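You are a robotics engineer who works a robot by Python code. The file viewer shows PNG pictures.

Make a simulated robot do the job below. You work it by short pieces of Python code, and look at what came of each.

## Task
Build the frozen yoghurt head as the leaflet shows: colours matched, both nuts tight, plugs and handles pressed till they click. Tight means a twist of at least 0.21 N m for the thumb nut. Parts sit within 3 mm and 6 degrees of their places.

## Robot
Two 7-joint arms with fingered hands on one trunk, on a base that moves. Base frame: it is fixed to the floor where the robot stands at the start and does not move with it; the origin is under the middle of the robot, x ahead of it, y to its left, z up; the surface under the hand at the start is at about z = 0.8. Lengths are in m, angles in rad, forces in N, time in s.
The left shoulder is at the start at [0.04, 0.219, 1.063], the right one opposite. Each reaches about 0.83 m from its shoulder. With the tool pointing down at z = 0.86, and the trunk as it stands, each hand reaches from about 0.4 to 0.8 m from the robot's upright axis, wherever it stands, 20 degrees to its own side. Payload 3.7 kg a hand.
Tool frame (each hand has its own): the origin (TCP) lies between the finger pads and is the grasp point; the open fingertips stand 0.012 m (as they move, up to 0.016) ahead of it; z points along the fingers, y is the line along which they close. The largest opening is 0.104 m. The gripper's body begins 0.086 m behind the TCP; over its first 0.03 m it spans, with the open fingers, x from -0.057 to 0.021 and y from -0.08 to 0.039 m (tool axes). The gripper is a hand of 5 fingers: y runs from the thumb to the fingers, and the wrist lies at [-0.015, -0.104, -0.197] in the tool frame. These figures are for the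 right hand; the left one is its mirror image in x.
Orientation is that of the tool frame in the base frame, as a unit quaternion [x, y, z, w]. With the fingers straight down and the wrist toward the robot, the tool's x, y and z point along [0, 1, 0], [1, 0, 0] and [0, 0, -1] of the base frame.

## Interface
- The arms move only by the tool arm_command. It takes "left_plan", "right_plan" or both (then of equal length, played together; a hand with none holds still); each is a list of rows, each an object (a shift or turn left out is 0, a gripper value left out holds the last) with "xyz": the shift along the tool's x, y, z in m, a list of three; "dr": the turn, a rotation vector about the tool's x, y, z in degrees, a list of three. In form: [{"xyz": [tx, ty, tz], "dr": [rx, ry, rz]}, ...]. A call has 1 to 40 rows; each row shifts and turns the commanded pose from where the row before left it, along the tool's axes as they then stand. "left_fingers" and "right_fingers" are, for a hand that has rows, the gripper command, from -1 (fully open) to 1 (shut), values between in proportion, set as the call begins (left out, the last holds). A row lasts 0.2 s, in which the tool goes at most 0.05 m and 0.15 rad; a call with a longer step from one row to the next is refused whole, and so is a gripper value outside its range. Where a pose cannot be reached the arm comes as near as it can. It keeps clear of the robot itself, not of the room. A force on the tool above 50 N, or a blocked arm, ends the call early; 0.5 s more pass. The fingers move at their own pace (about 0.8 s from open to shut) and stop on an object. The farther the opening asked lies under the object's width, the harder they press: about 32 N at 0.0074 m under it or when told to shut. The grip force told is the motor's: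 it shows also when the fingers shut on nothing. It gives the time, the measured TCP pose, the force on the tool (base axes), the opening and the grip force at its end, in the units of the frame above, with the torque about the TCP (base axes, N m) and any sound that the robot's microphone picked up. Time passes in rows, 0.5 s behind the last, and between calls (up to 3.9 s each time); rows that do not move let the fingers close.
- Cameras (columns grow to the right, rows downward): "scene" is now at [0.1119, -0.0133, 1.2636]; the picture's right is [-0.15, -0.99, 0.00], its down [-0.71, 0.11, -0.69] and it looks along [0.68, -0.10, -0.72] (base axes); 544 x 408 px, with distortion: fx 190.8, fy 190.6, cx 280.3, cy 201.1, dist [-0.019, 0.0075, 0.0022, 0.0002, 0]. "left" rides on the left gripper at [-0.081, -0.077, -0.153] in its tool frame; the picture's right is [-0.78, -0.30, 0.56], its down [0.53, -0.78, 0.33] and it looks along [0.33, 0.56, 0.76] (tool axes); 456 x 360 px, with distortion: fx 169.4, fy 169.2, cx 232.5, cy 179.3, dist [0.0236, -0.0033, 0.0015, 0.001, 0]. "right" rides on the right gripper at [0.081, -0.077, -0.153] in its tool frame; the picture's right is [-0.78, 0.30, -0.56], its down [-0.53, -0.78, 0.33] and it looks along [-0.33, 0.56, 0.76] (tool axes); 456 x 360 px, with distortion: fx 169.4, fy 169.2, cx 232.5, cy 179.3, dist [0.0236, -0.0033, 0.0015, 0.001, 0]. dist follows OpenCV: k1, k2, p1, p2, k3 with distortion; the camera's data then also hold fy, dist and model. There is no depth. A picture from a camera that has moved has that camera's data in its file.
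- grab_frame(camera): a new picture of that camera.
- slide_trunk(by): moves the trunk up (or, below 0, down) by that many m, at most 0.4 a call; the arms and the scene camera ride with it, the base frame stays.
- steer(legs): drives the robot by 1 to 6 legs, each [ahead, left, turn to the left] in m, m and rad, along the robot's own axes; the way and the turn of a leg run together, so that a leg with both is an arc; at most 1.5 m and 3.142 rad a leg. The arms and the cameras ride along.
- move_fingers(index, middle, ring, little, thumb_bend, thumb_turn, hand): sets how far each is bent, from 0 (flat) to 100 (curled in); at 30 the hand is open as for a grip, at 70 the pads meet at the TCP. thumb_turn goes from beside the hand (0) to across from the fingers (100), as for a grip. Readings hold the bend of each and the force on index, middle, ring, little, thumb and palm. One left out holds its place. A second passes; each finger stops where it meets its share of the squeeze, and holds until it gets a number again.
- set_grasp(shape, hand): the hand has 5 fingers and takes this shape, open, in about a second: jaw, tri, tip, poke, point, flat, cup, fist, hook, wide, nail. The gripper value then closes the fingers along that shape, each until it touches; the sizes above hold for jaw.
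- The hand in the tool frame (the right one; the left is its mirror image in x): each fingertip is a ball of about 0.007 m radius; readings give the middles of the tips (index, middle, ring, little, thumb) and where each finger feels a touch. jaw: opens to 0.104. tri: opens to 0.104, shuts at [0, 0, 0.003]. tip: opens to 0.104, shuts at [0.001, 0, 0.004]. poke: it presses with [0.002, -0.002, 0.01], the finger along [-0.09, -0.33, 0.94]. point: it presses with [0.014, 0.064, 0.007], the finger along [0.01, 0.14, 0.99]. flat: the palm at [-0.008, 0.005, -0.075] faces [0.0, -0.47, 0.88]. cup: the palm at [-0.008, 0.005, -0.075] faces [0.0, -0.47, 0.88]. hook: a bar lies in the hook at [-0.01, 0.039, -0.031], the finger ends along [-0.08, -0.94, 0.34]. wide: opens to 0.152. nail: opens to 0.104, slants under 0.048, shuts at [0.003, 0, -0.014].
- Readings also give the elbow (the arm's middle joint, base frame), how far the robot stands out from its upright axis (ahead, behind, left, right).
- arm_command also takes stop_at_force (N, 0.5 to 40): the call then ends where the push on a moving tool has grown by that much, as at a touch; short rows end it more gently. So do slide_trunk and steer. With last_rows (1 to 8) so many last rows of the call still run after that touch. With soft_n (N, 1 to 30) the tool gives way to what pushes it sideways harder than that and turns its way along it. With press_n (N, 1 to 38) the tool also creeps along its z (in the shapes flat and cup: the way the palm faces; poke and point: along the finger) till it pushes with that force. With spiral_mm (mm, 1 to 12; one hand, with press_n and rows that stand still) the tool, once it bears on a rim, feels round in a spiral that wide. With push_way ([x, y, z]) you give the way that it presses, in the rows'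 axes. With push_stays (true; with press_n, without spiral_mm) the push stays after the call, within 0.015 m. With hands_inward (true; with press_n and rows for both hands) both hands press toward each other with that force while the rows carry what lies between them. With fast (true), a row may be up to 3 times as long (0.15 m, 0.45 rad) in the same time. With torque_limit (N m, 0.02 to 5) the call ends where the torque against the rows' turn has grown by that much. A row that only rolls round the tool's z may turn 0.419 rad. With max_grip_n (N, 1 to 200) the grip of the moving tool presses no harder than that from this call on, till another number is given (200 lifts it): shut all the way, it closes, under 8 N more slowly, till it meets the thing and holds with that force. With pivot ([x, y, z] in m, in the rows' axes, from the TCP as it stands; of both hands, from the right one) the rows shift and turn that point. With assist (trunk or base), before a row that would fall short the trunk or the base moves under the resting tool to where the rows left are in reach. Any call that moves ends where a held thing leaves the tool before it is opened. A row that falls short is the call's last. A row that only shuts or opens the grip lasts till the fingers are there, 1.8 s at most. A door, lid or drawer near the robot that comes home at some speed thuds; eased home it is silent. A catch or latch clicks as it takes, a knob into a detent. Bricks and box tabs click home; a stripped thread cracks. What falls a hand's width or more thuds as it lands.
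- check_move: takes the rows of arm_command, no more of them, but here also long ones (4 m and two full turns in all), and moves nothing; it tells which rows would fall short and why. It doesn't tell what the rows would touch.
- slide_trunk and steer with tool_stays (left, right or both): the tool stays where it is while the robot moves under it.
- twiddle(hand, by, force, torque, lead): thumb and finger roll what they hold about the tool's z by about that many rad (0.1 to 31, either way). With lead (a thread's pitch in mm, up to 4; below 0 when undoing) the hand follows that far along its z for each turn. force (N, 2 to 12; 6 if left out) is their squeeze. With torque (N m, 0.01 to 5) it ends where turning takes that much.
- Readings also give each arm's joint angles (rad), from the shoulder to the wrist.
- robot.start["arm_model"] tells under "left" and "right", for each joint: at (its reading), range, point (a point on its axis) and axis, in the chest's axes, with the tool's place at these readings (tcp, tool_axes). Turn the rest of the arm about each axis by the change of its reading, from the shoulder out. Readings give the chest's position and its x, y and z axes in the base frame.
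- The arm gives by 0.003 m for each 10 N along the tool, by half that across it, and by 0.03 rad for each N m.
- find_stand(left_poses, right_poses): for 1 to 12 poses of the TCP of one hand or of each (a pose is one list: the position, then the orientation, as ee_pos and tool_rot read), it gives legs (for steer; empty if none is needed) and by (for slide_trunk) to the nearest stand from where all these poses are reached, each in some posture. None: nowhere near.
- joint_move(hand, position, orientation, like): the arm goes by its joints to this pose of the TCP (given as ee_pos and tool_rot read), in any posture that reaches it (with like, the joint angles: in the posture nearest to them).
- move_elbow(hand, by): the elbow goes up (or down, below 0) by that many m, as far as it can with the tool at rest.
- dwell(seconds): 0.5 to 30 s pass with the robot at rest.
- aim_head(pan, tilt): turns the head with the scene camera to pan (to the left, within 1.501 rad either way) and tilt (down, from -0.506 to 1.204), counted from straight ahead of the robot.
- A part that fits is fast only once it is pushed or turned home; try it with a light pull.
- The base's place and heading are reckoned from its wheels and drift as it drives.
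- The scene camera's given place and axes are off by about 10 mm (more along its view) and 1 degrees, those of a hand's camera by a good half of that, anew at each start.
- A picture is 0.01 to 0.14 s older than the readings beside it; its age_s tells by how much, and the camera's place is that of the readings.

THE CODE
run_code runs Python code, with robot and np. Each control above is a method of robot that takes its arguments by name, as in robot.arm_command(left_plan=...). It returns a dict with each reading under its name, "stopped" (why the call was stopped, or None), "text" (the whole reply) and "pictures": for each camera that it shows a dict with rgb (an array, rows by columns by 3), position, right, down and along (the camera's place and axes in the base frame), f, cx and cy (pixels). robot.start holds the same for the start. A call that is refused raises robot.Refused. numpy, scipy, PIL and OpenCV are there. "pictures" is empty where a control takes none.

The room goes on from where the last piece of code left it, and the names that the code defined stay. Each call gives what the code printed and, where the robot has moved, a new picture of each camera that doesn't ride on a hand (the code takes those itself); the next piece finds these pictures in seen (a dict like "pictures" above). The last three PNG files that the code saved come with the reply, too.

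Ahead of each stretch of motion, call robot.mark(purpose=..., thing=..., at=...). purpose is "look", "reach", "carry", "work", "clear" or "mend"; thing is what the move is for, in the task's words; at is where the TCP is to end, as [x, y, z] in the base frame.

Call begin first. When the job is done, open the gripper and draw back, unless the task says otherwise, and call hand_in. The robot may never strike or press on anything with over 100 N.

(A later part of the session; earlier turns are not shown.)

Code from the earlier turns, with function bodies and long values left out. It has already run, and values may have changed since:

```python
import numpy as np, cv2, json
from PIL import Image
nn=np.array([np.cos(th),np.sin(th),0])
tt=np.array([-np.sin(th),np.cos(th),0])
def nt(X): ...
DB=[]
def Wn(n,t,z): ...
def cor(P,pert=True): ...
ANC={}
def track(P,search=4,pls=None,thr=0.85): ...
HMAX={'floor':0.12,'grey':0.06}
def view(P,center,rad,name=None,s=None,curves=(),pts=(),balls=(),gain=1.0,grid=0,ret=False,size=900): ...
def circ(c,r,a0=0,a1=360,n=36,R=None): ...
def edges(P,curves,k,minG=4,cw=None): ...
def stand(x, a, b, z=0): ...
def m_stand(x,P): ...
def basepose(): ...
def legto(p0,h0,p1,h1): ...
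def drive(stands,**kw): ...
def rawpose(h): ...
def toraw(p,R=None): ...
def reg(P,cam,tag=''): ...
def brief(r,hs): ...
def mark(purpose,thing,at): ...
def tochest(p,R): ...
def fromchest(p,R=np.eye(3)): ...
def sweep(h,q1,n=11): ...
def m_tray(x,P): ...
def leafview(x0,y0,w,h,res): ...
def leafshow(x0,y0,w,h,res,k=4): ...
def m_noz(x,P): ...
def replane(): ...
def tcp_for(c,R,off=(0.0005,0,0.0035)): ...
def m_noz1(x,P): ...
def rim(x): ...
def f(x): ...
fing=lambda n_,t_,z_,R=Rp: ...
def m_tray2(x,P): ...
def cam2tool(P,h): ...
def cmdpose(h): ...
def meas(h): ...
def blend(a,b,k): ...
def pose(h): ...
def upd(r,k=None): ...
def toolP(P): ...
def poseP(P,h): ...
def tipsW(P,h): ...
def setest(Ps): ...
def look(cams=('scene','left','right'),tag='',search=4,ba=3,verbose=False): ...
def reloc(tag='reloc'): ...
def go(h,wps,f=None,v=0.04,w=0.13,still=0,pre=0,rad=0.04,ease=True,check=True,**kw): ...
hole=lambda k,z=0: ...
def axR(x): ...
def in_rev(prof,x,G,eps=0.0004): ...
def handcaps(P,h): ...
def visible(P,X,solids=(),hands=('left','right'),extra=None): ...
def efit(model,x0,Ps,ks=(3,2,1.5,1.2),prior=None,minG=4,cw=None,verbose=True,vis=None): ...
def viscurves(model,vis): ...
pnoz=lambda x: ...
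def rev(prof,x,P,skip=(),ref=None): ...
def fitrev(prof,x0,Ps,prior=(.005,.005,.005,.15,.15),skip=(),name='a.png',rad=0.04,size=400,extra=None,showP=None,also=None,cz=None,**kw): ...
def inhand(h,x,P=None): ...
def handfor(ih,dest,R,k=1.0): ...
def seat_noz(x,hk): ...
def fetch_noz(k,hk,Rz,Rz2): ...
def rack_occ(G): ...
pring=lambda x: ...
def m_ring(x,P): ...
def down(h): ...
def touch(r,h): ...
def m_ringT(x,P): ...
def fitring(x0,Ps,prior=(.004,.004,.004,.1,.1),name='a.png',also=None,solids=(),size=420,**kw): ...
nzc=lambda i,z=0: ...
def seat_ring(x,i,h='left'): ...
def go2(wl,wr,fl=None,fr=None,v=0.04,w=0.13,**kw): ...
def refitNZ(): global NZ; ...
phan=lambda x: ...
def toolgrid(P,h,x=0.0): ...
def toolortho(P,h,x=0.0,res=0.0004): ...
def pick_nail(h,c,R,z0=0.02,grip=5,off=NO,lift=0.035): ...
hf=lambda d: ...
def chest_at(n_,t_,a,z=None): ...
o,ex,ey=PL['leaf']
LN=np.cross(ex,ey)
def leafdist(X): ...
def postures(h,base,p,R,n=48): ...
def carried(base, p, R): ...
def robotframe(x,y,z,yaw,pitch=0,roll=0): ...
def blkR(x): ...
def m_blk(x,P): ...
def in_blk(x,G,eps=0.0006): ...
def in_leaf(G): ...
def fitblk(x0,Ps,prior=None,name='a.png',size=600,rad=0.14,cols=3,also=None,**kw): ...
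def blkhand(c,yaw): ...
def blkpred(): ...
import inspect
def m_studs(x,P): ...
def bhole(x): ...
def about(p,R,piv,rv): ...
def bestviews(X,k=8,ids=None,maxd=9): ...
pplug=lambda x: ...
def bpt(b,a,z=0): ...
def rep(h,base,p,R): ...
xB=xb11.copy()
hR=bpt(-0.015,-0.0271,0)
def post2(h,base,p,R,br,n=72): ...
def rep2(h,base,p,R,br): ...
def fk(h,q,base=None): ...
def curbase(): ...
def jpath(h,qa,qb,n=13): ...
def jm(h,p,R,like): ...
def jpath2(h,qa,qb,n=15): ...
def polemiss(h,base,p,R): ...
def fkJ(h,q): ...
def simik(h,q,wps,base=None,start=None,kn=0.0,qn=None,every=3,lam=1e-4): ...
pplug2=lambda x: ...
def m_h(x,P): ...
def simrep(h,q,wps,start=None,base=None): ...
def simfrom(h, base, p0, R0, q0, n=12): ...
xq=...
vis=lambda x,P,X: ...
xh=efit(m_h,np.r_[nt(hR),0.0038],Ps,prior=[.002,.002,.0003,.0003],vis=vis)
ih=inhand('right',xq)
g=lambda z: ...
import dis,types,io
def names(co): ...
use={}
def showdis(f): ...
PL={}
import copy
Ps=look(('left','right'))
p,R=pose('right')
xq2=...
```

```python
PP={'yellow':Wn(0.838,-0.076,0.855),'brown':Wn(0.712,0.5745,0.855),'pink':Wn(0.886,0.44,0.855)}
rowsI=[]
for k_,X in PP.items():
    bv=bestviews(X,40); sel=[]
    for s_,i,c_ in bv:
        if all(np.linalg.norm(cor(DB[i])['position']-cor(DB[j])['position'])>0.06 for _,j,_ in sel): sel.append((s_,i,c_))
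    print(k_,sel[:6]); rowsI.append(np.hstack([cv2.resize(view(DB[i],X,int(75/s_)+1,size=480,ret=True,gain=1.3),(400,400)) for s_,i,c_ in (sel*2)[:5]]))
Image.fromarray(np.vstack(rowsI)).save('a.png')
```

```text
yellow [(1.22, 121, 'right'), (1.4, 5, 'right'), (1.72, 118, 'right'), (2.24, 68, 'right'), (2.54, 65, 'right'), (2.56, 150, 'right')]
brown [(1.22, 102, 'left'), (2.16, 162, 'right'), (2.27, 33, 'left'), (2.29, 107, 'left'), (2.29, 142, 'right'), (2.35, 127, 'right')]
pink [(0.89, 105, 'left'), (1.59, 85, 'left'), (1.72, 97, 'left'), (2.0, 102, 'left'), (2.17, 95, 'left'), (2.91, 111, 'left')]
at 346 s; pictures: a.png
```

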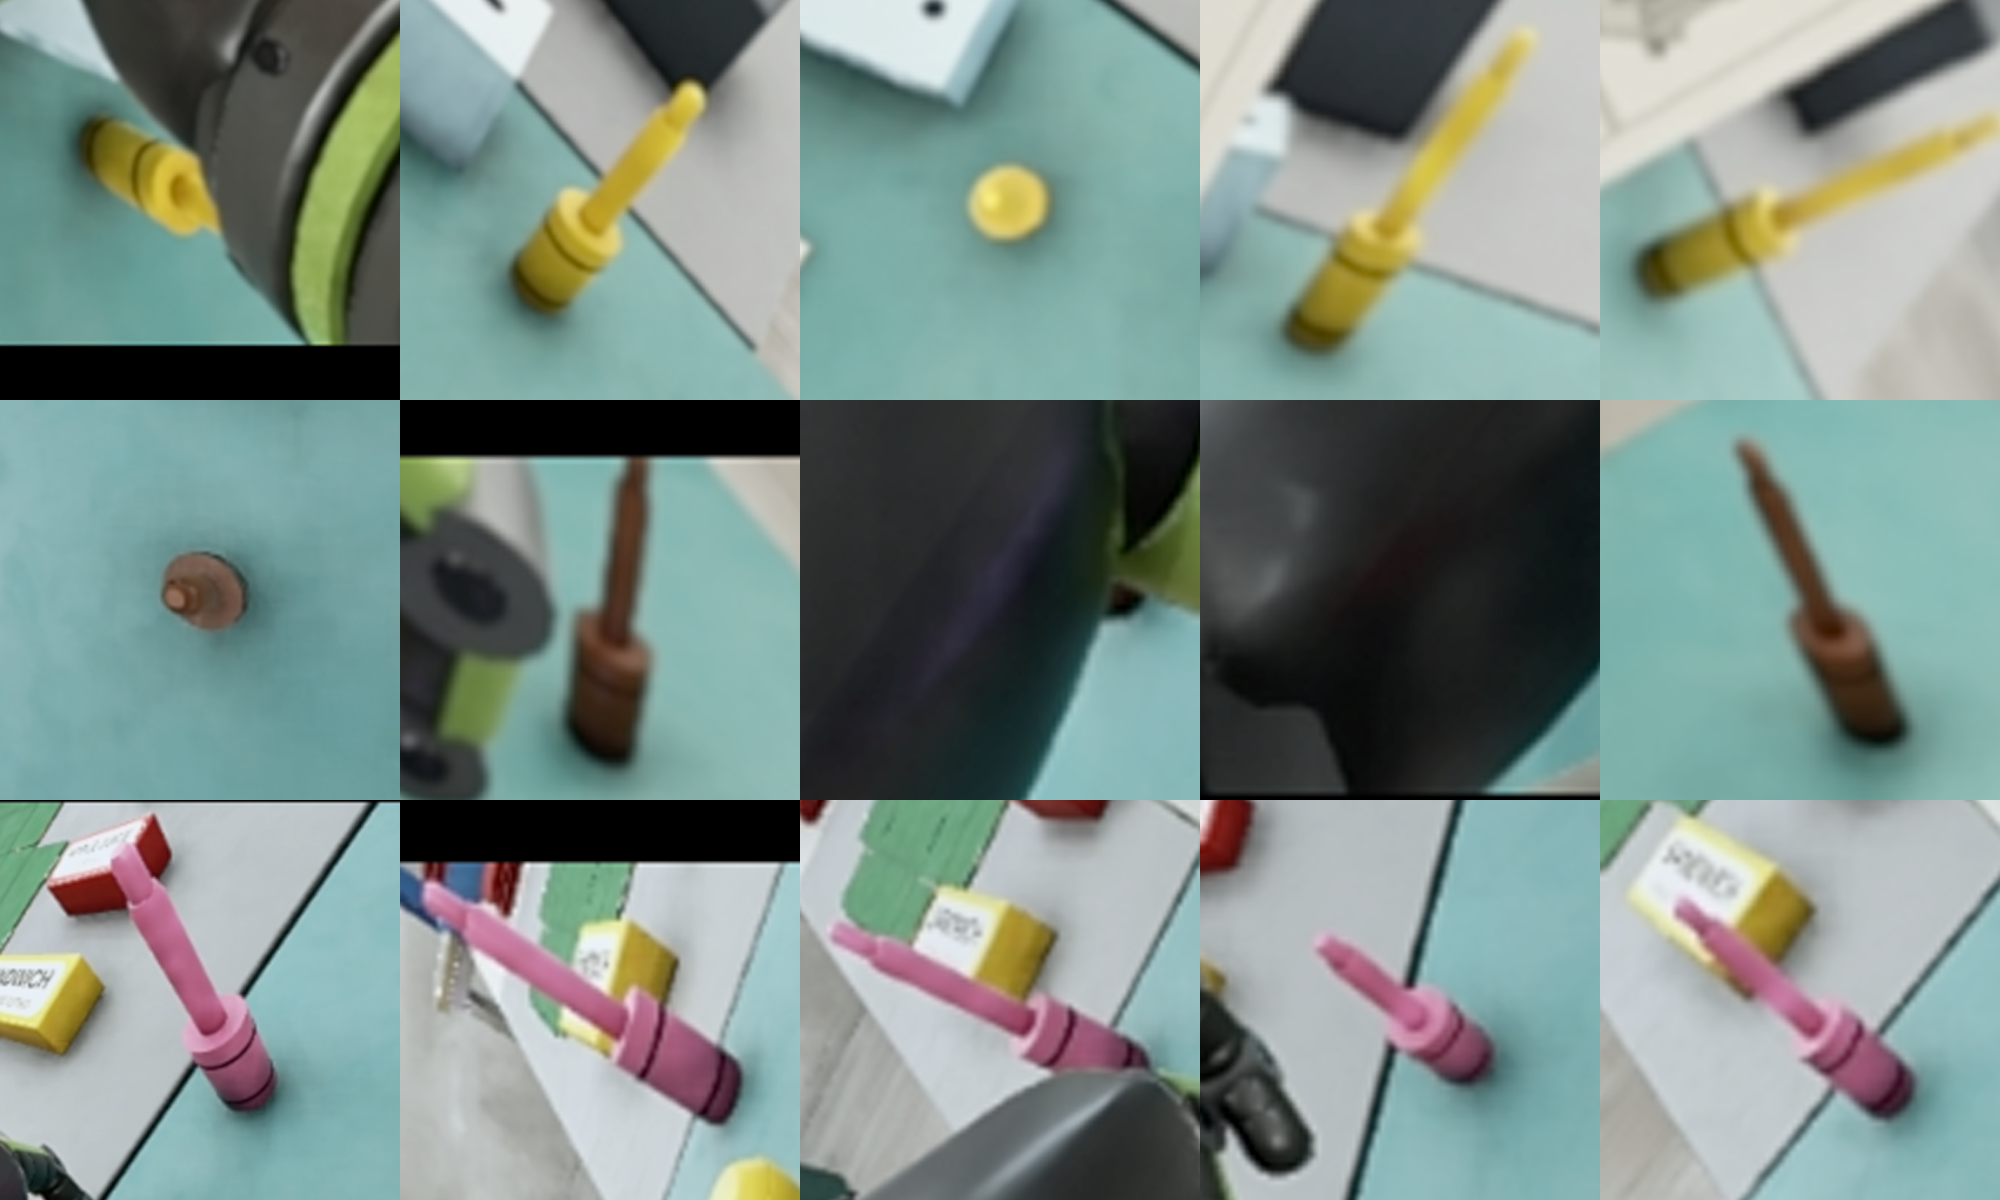

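```python
ppis=lambda x:[(0,0),(x[5],0),(x[5],-x[6]),(x[7],-x[6]),(x[7],-x[8]),(x[9],-x[8]),(x[9],-x[10]),(0,-x[10])]
xk=fitrev(ppis,[0.886,0.44,0.922,0,0,0.0035,0.014,0.005,0.08,0.012,0.1205],[DB[i] for i in(105,85,102,95)],prior=[.005,.005,.005,1e-4,1e-4,.001,.004,.001,.005,.001,.005],name='a.png',rad=0.08,size=640,ks=(5,4,3,2,1.5,1.2))
xy=fitrev(ppis,np.r_[0.838,-0.076,xk[2:]],[DB[i] for i in(121,5,118,68,65,148)],prior=[.005,.005,.003,1e-4,1e-4,.001,.004,.001,.005,.001,.005],name='b.png',rad=0.08,size=500,ks=(5,4,3,2,1.5,1.2))
xbr=fitrev(ppis,np.r_[0.712,0.5745,xk[2:]],[DB[i] for i in(102,127,162,166)],prior=[.005,.005,.003,1e-4,1e-4]+[1e-5]*6,name='c.png',rad=0.08,size=500,ks=(5,4,3,2,1.5,1.2))
```

```text
fit [ 0.8816  0.4428  0.9231 -0.     -0.      0.0029  0.0126  0.0057  0.0757  0.0129  0.119 ] sd [0.1 0.1 0.4 0.1 0.1 0.2 0.4 0.1 0.4 0.1 0.5] res [(105, 0.16, 166), (85, 0.17, 169), (102, 0.44, 171), (95, 0.19, 192)]
fit [ 0.8382 -0.077   0.9252 -0.     -0.      0.0028  0.0165  0.0054  0.0797  0.0131  0.1227] sd [0.1 0.1 0.3 0.1 0.1 0.2 0.4 0.1 0.4 0.1 0.4] res [(121, 0.25, 101), (5, 0.22, 182), (118, 0.58, 176), (68, 0.25, 171), (65, 0.22, 183), (148, 0.29, 175)]
fit [ 0.7136  0.5708  0.9214 -0.     -0.      0.0029  0.0126  0.0057  0.0757  0.0129  0.119 ] sd [0.1 0.1 0.3 0.1 0.1 0.  0.  0.  0.  0.  0. ] res [(102, 0.49, 194), (127, 0.25, 139), (162, 0.3, 144), (166, 0.22, 194)]
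at 346 s; pictures: a.png, b.png, c.png
```

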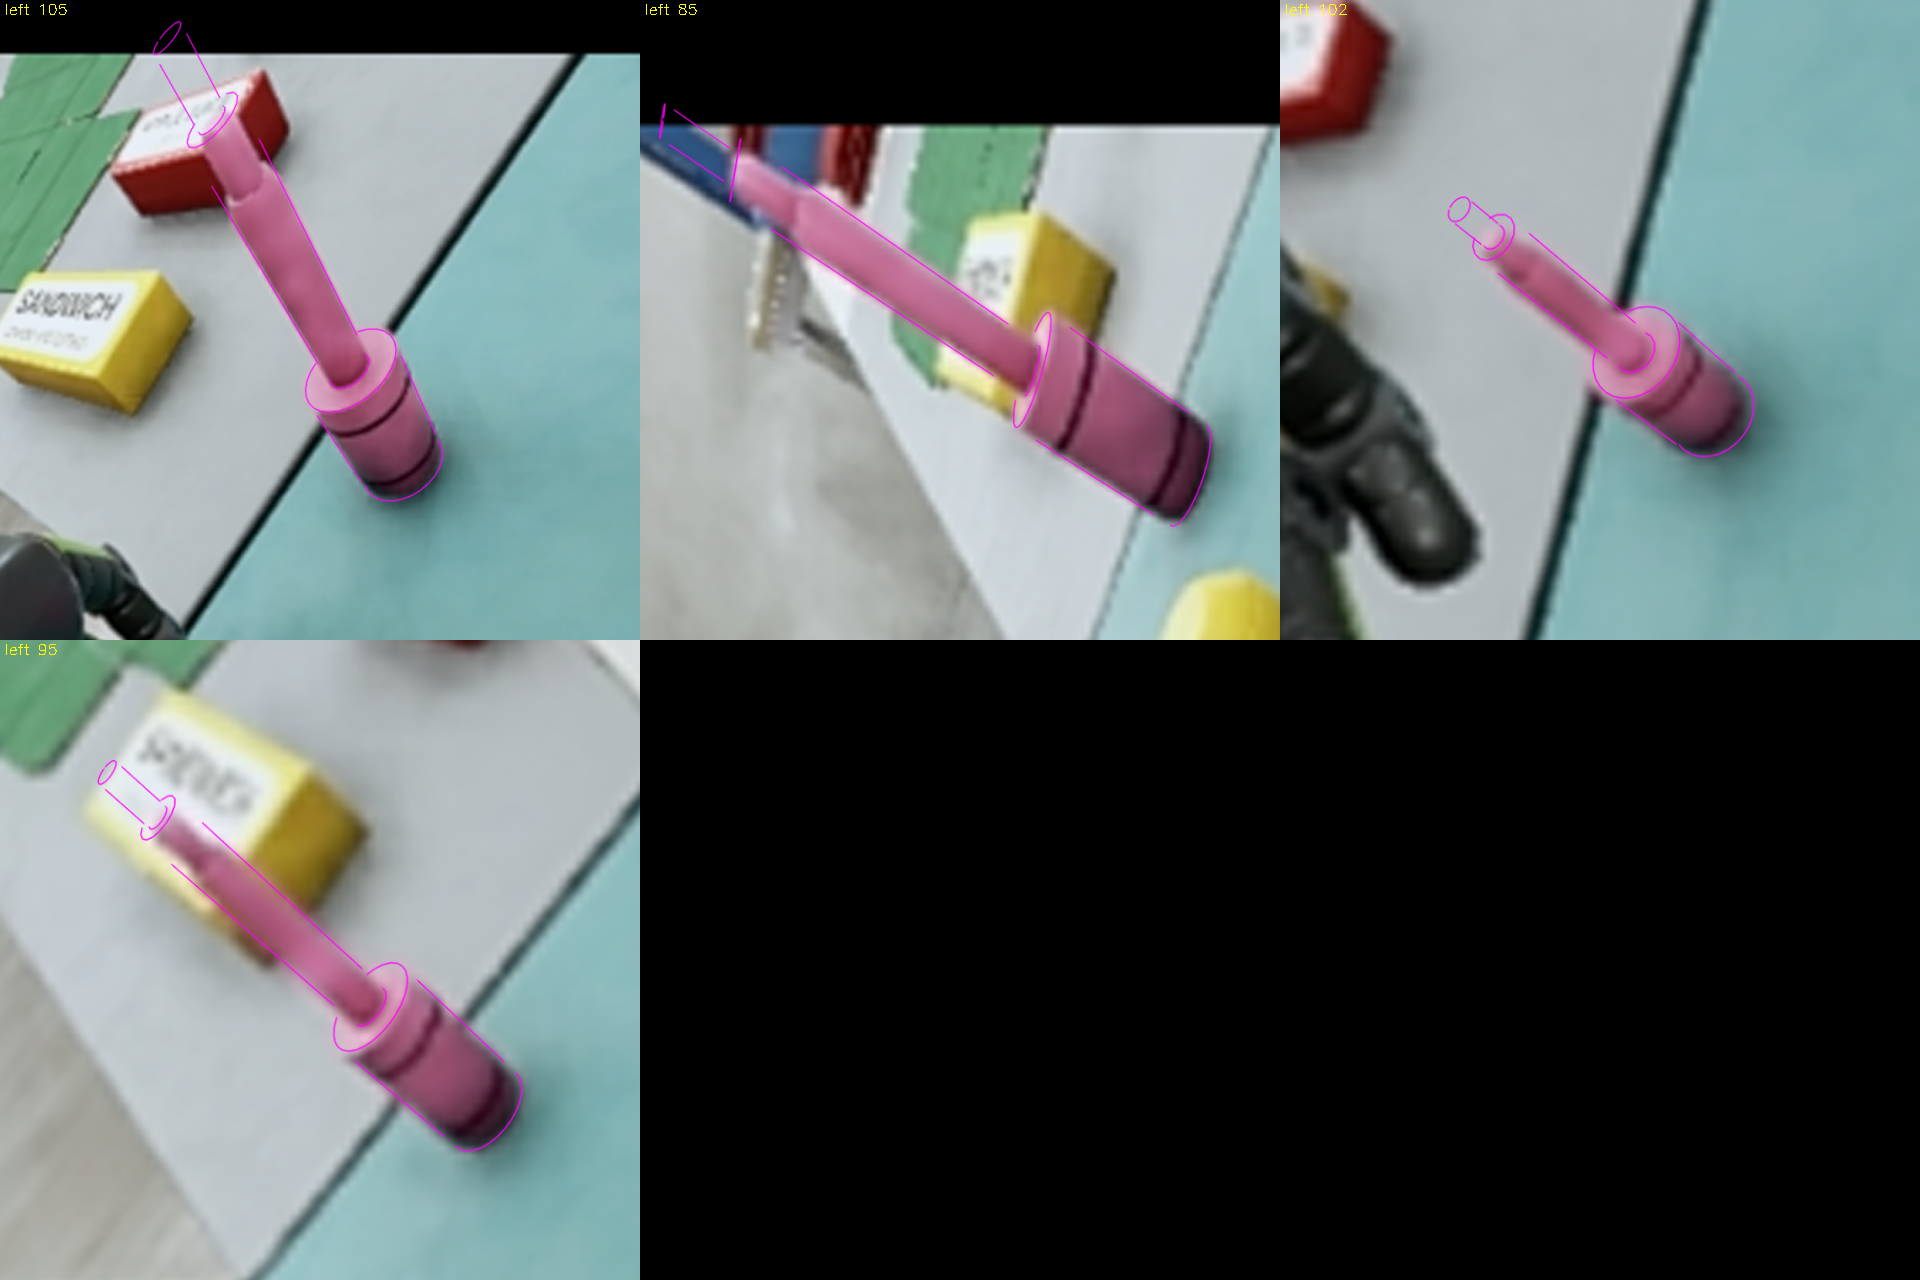

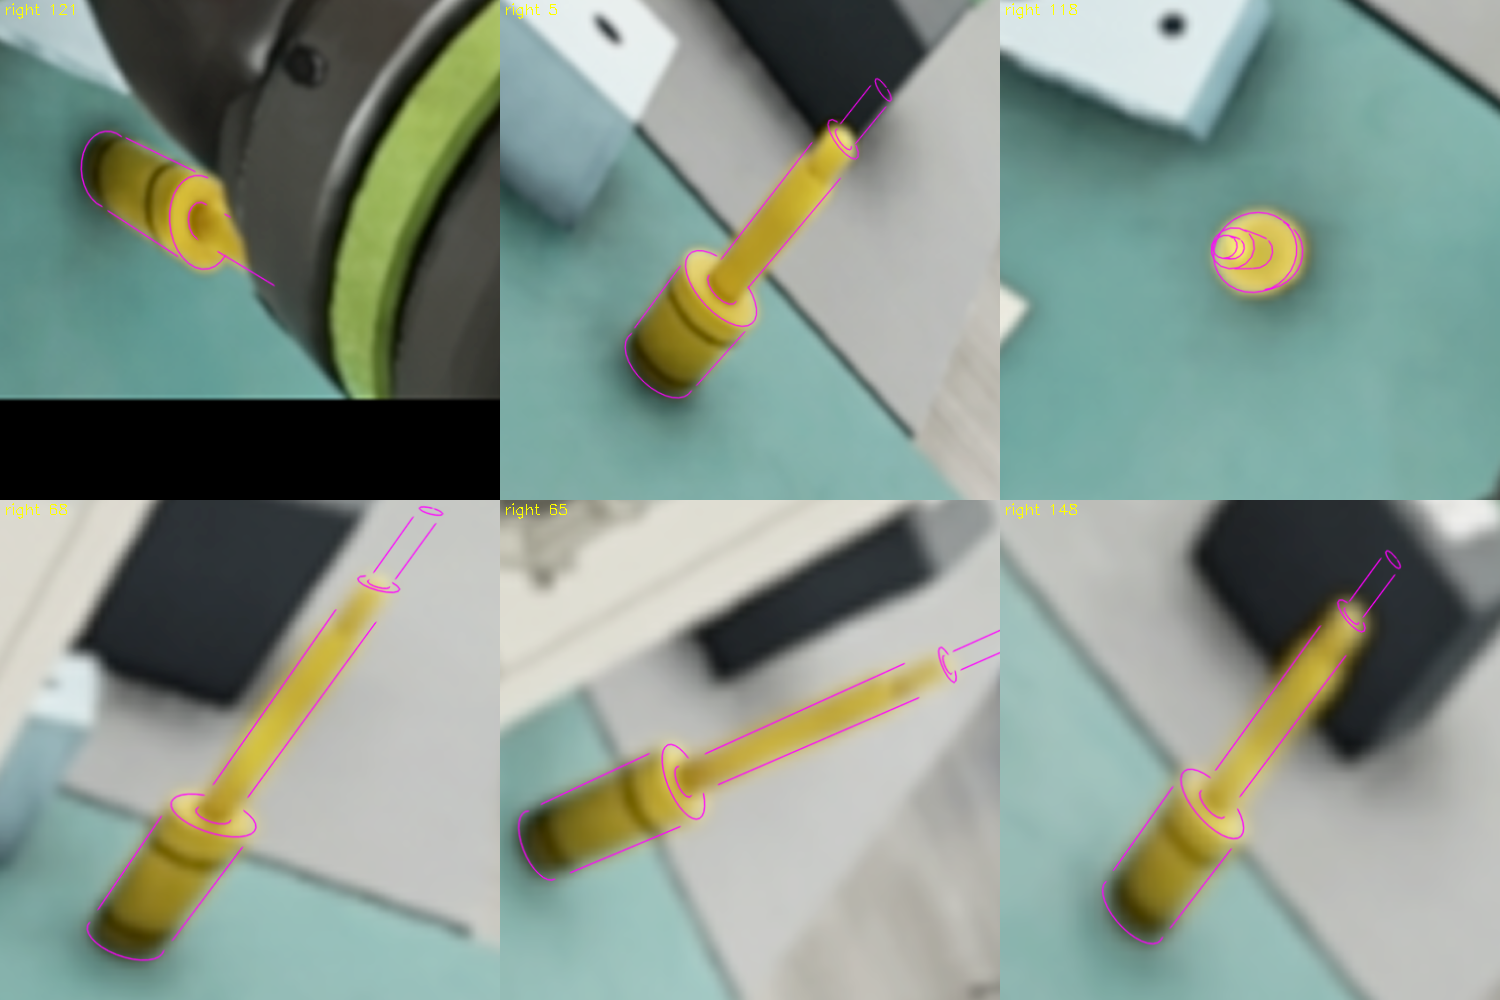

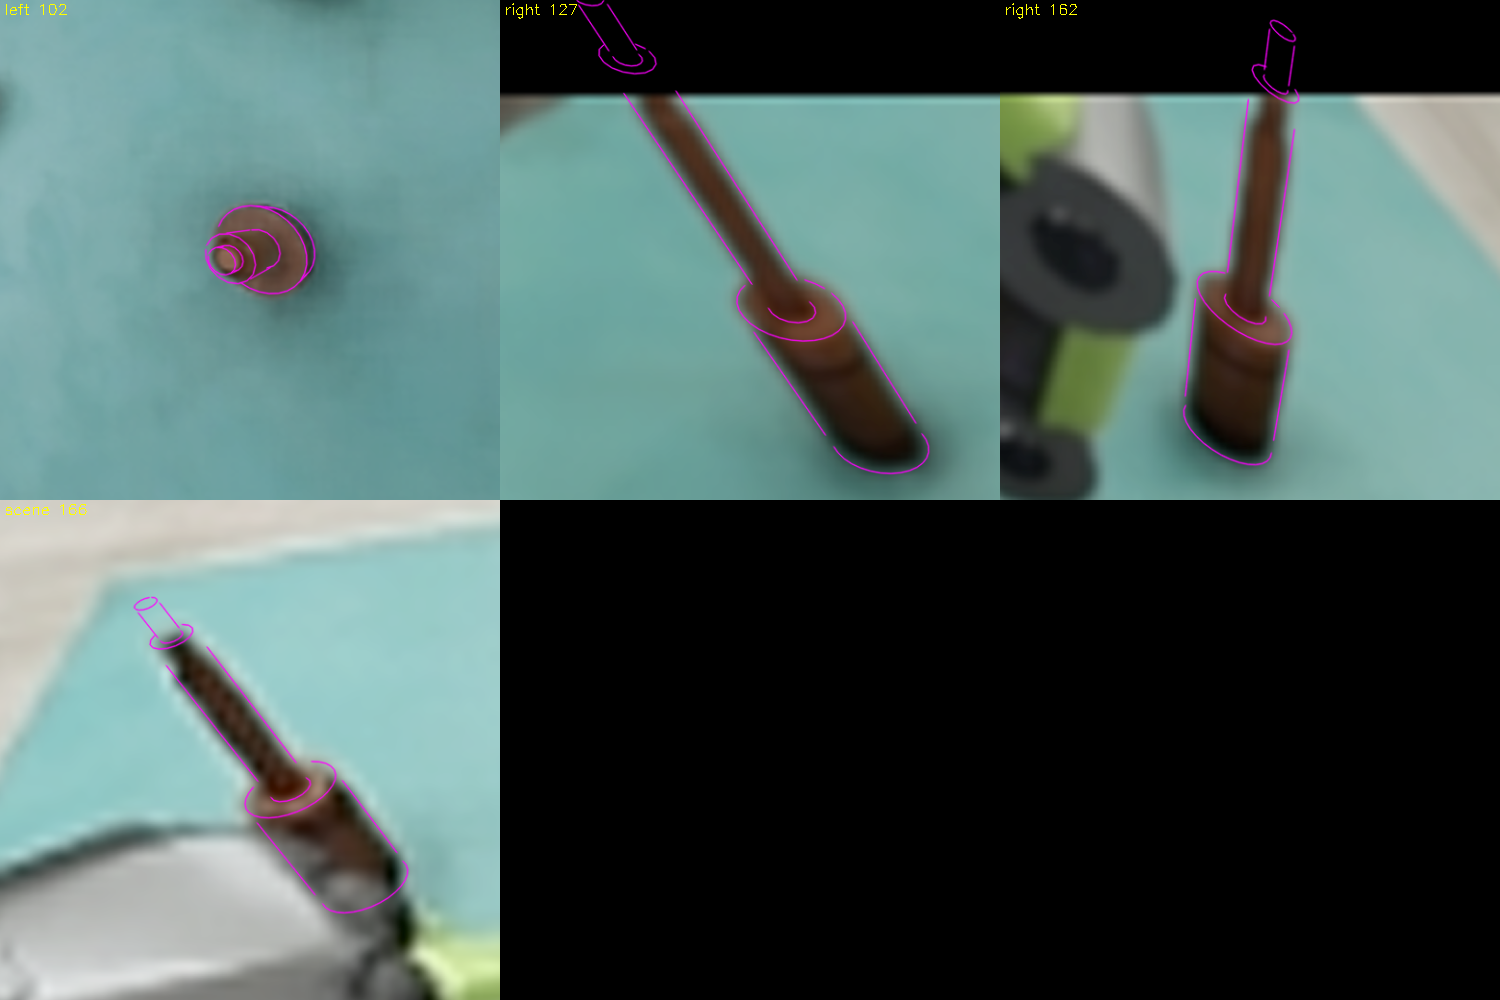

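```python
xk=fitrev(ppis,[0.8816,0.4428,0.909,0,0,0.0037,0.011,0.0053,0.063,0.0125,0.106],[DB[i] for i in(105,85,102,95)],prior=[.005,.005,.005,1e-4,1e-4,.001,.004,.001,.005,.001,.005],name='a.png',rad=0.07,size=500)
xy=fitrev(ppis,np.r_[0.838,-0.077,xk[2:]],[DB[i] for i in(121,5,118,68,65,148)],prior=[.005,.005,.003,1e-4,1e-4,.001,.004,.001,.005,.001,.005],name=None)
xbr=fitrev(ppis,np.r_[0.7136,0.571,xk[2:]],[DB[i] for i in(102,127,162,166)],prior=[.005,.005,.003,1e-4,1e-4]+[1e-5]*6,name=None)
OTH={'spR':Wn(0.6288,-0.2065,0.815),'sp2':Wn(0.89,0.266,0.815),'nutR':Wn(0.661,-0.077,0.807),'nutL':Wn(0.461,0.535,0.807)}
rowsI=[]
for k_,X in OTH.items():
    bv=bestviews(X,60); sel=[]
    for s_,i,c_ in bv:
        if all(np.linalg.norm(cor(DB[i])['position']-cor(DB[j])['position'])>0.05 for _,j,_ in sel): sel.append((s_,i,c_))
    print(k_,sel[:6]); rowsI.append(np.hstack([cv2.resize(view(DB[i],X,int(28/s_)+1,size=480,ret=True,gain=1.3),(320,320)) for s_,i,c_ in (sel*6)[:6]]))
Image.fromarray(np.vstack(rowsI)).save('b.png')
```

```text
fit [ 0.8816  0.4428  0.9086 -0.     -0.      0.004   0.0098  0.0057  0.0612  0.0129  0.1047] sd [0.1 0.1 0.1 0.1 0.1 0.1 0.2 0.1 0.2 0.1 0.3] res [(105, 0.15, 198), (85, 0.16, 199), (102, 0.49, 199), (95, 0.18, 198)]
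fit [ 0.8379 -0.077   0.9089 -0.     -0.      0.004   0.0111  0.0054  0.0633  0.013   0.1064] sd [0.1 0.1 0.2 0.1 0.1 0.1 0.3 0.1 0.2 0.1 0.3] res [(121, 0.3, 104), (5, 0.21, 197), (118, 0.66, 179), (68, 0.22, 197), (65, 0.18, 198), (148, 0.27, 197)]
fit [ 0.7138  0.5712  0.9067 -0.     -0.      0.004   0.0098  0.0057  0.0612  0.0129  0.1047] sd [0.1 0.1 0.2 0.1 0.1 0.  0.  0.  0.  0.  0. ] res [(102, 0.34, 194), (127, 0.25, 150), (162, 0.27, 168), (166, 0.16, 198)]
spR [(0.94, 9, 'right'), (1.16, 5, 'right'), (1.58, 115, 'right'), (1.61, 68, 'right'), (1.68, 112, 'right'), (1.83, 107, 'left')]
sp2 [(1.39, 121, 'right'), (1.9, 118, 'right'), (2.41, 102, 'left'), (2.62, 3, 'right'), (3.13, 68, 'right'), (3.19, 74, 'right')]
nutR [(0.7, 9, 'right'), (0.94, 5, 'right'), (1.68, 118, 'right'), (1.95, 27, 'left'), (1.95, 68, 'right'), (1.97, 168, 'right')]
nutL [(1.49, 77, 'right'), (1.52, 130, 'left'), (1.95, 101, 'scene'), (2.09, 89, 'left'), (2.19, 31, 'left'), (2.33, 68, 'right')]
at 346 s; pictures: a.png, b.png
```

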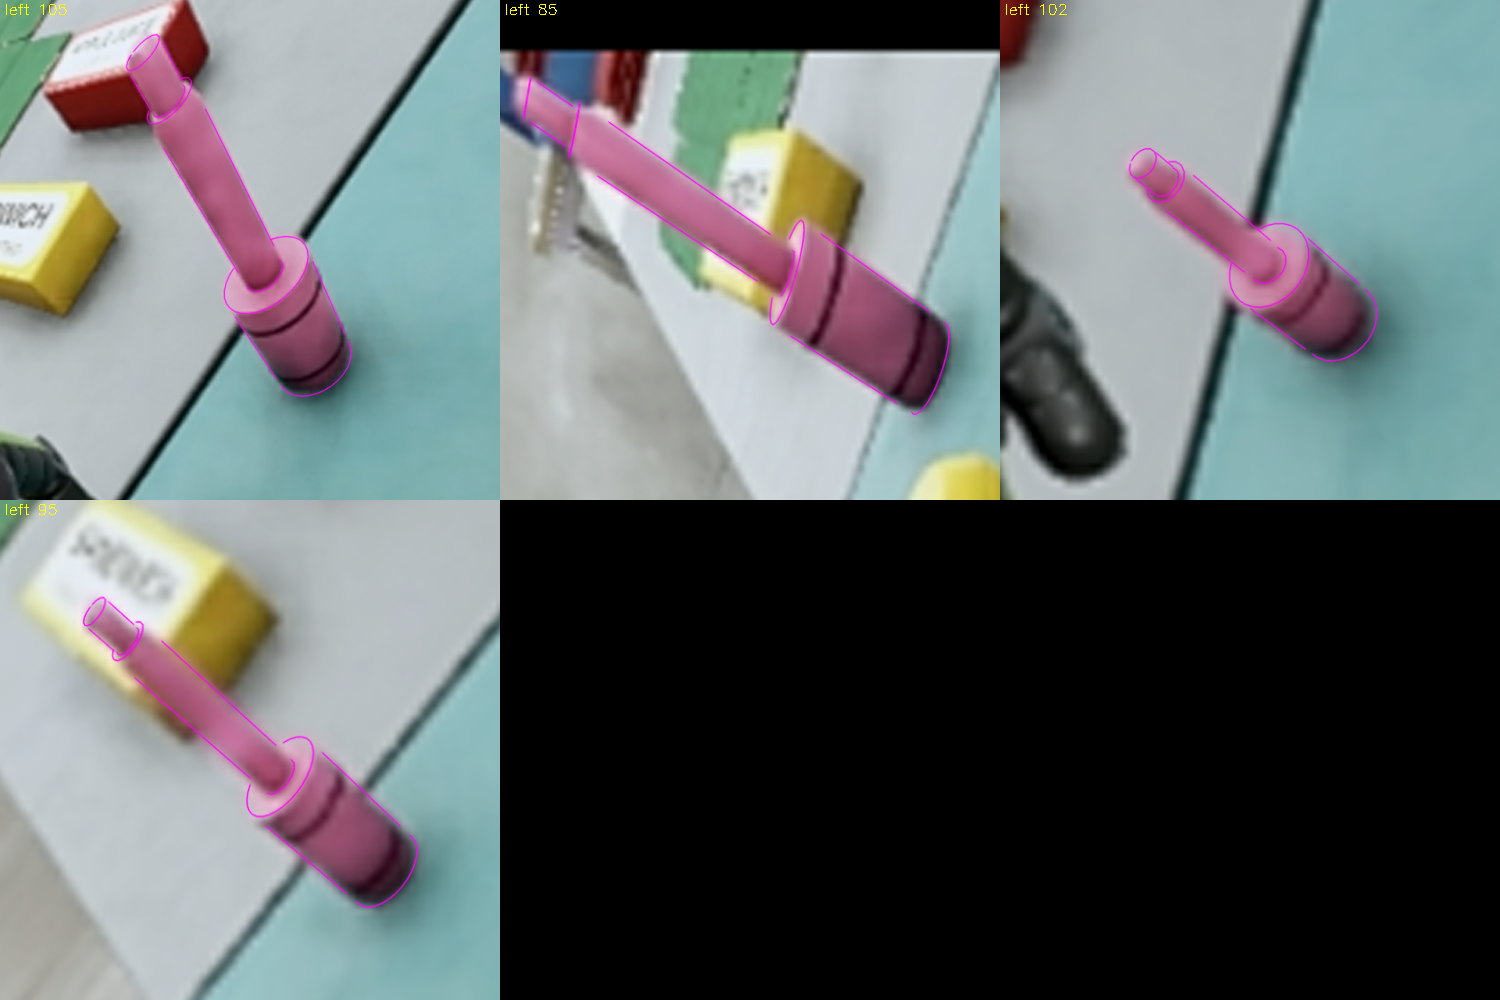

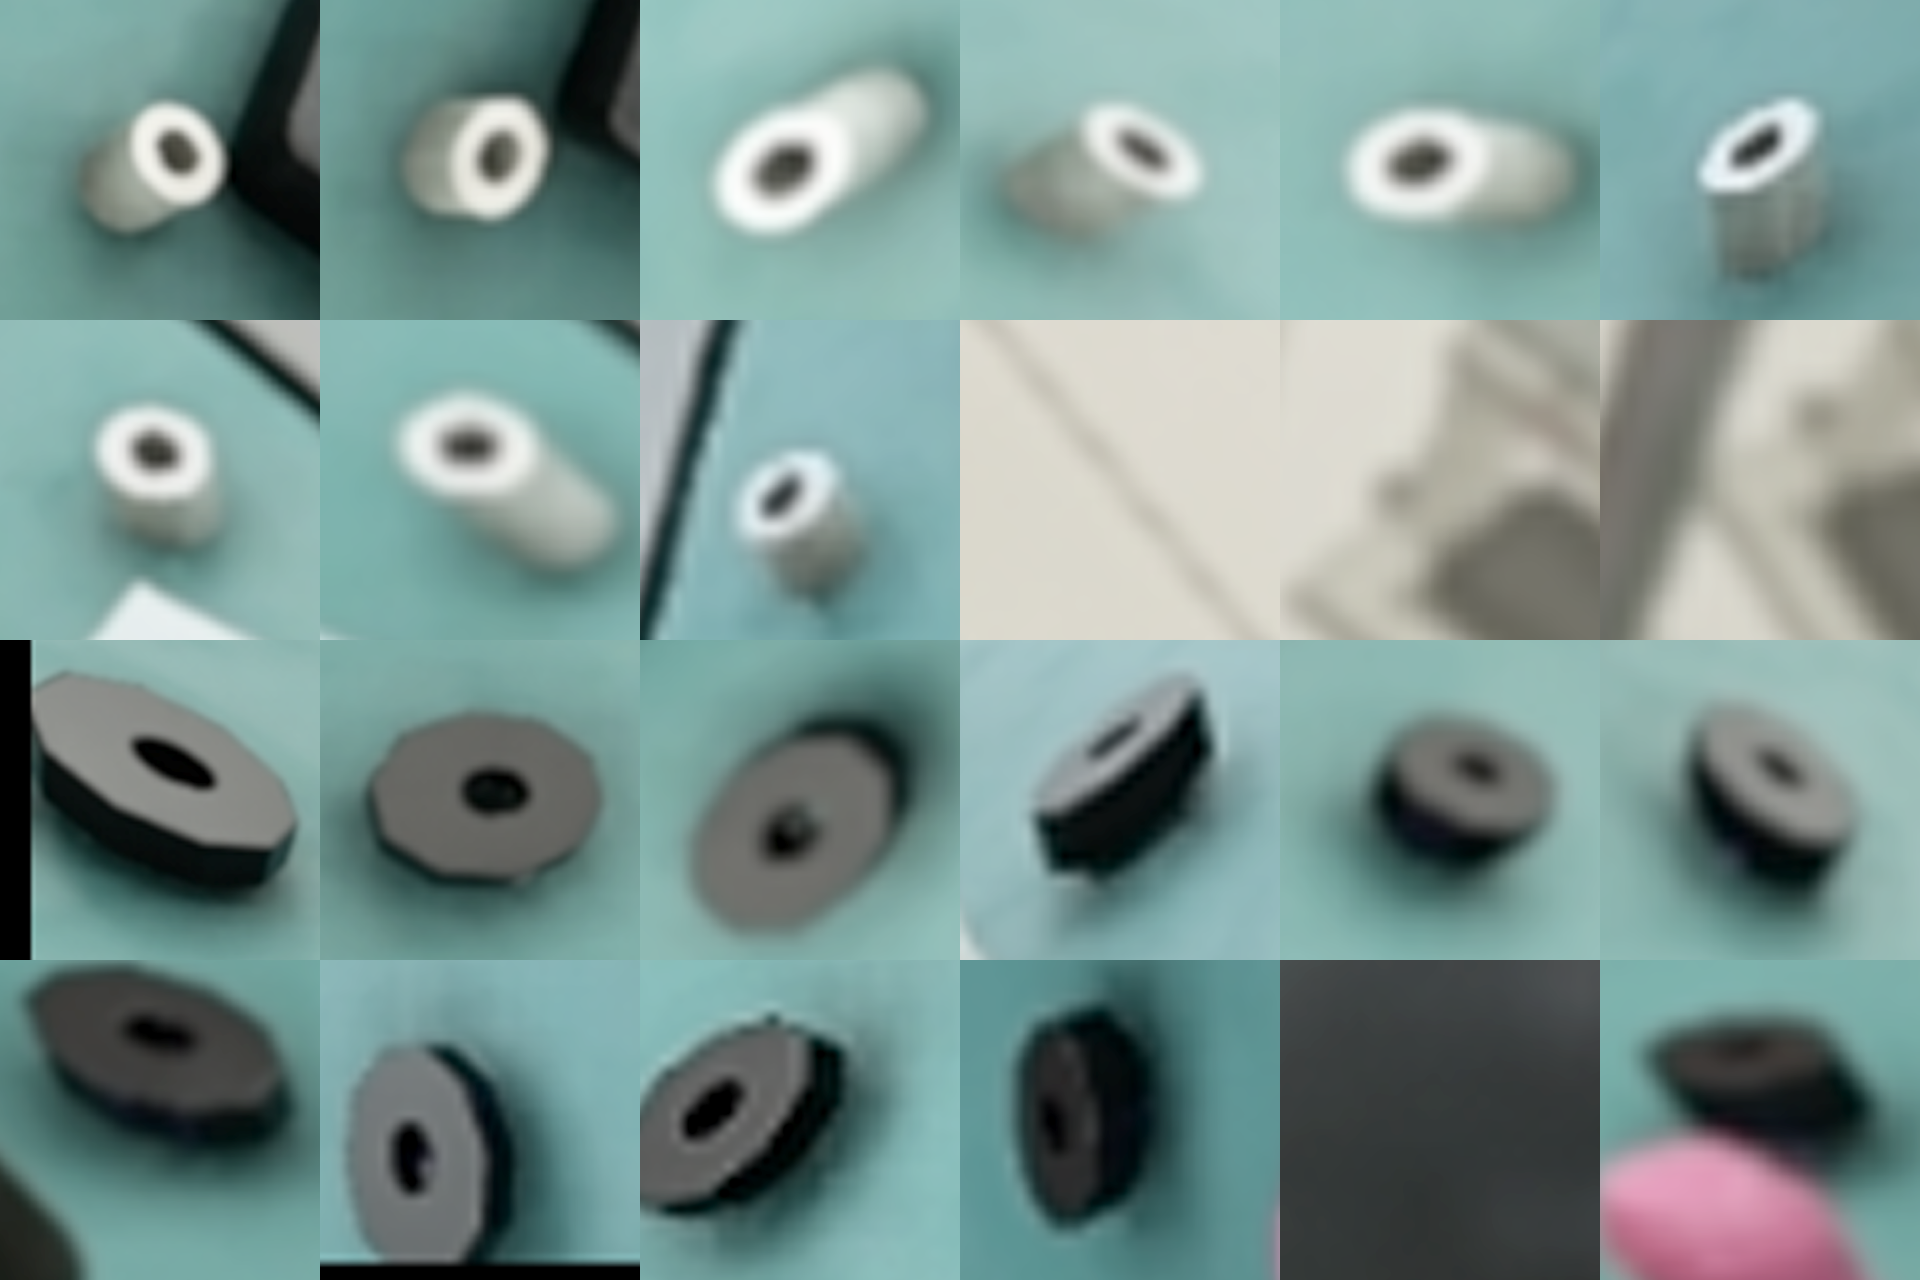

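```python
pspc=lambda x:[(x[7],0),(x[5],0),(x[5],-x[6]),(0,-x[6])]
xsR=fitrev(pspc,[0.6288,-0.2065,0.822,0,0,0.008,0.02,0.004],[DB[i] for i in(9,5,115,68,112,107)],prior=[.005,.005,.005,1e-4,1e-4,.001,.005,.001],name='a.png',rad=0.025,size=320)
xs2=fitrev(pspc,np.r_[0.89,0.268,xsR[2:]],[DB[i] for i in(121,118,102)],prior=[.005,.005,.002,1e-4,1e-4,1e-5,1e-5,1e-5],name='b.png',rad=0.025,size=320,ks=(5,4,3,2,1.5,1.2))
pnut=lambda x:[(x[7],0),(x[5],0),(x[5],-x[6]),(x[8],-x[6]),(x[8],-x[9]),(0,-x[9])]
xnR=fitrev(pnut,[0.661,-0.077,0.817,0,0,0.016,0.009,0.004,0.008,0.0155],[DB[i] for i in(9,5,118,27,68,168)],prior=[.005,.005,.005,1e-4,1e-4,.002,.003,.001,.003,.003],name='c.png',rad=0.03,size=400,ks=(5,4,3,2,1.5,1.2))
```

```text
fit [ 0.6298 -0.2065  0.819  -0.     -0.      0.009   0.0168  0.0039] sd [0.1 0.1 0.1 0.1 0.1 0.1 0.4 0.1] res [(9, 0.18, 70), (5, 0.31, 73), (115, 0.28, 74), (68, 0.16, 62), (112, 0.19, 72), (107, 0.18, 73)]
fit [ 0.8927  0.2694  0.8183 -0.     -0.      0.009   0.0168  0.0039] sd [0.1 0.2 0.2 0.1 0.1 0.  0.  0. ] res [(121, 0.19, 68), (118, 0.19, 69), (102, 0.18, 71)]
fit [ 0.6612 -0.0778  0.8161  0.      0.      0.0145  0.0102  0.0042  0.0101  0.0152] sd [0.1 0.1 0.1 0.1 0.1 0.1 0.2 0.1 0.4 0.4] res [(9, 0.27, 73), (5, 0.28, 85), (118, 0.48, 87), (27, 0.19, 96), (68, 0.28, 95), (168, 0.85, 96)]
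at 346 s; pictures: a.png, b.png, c.png
```

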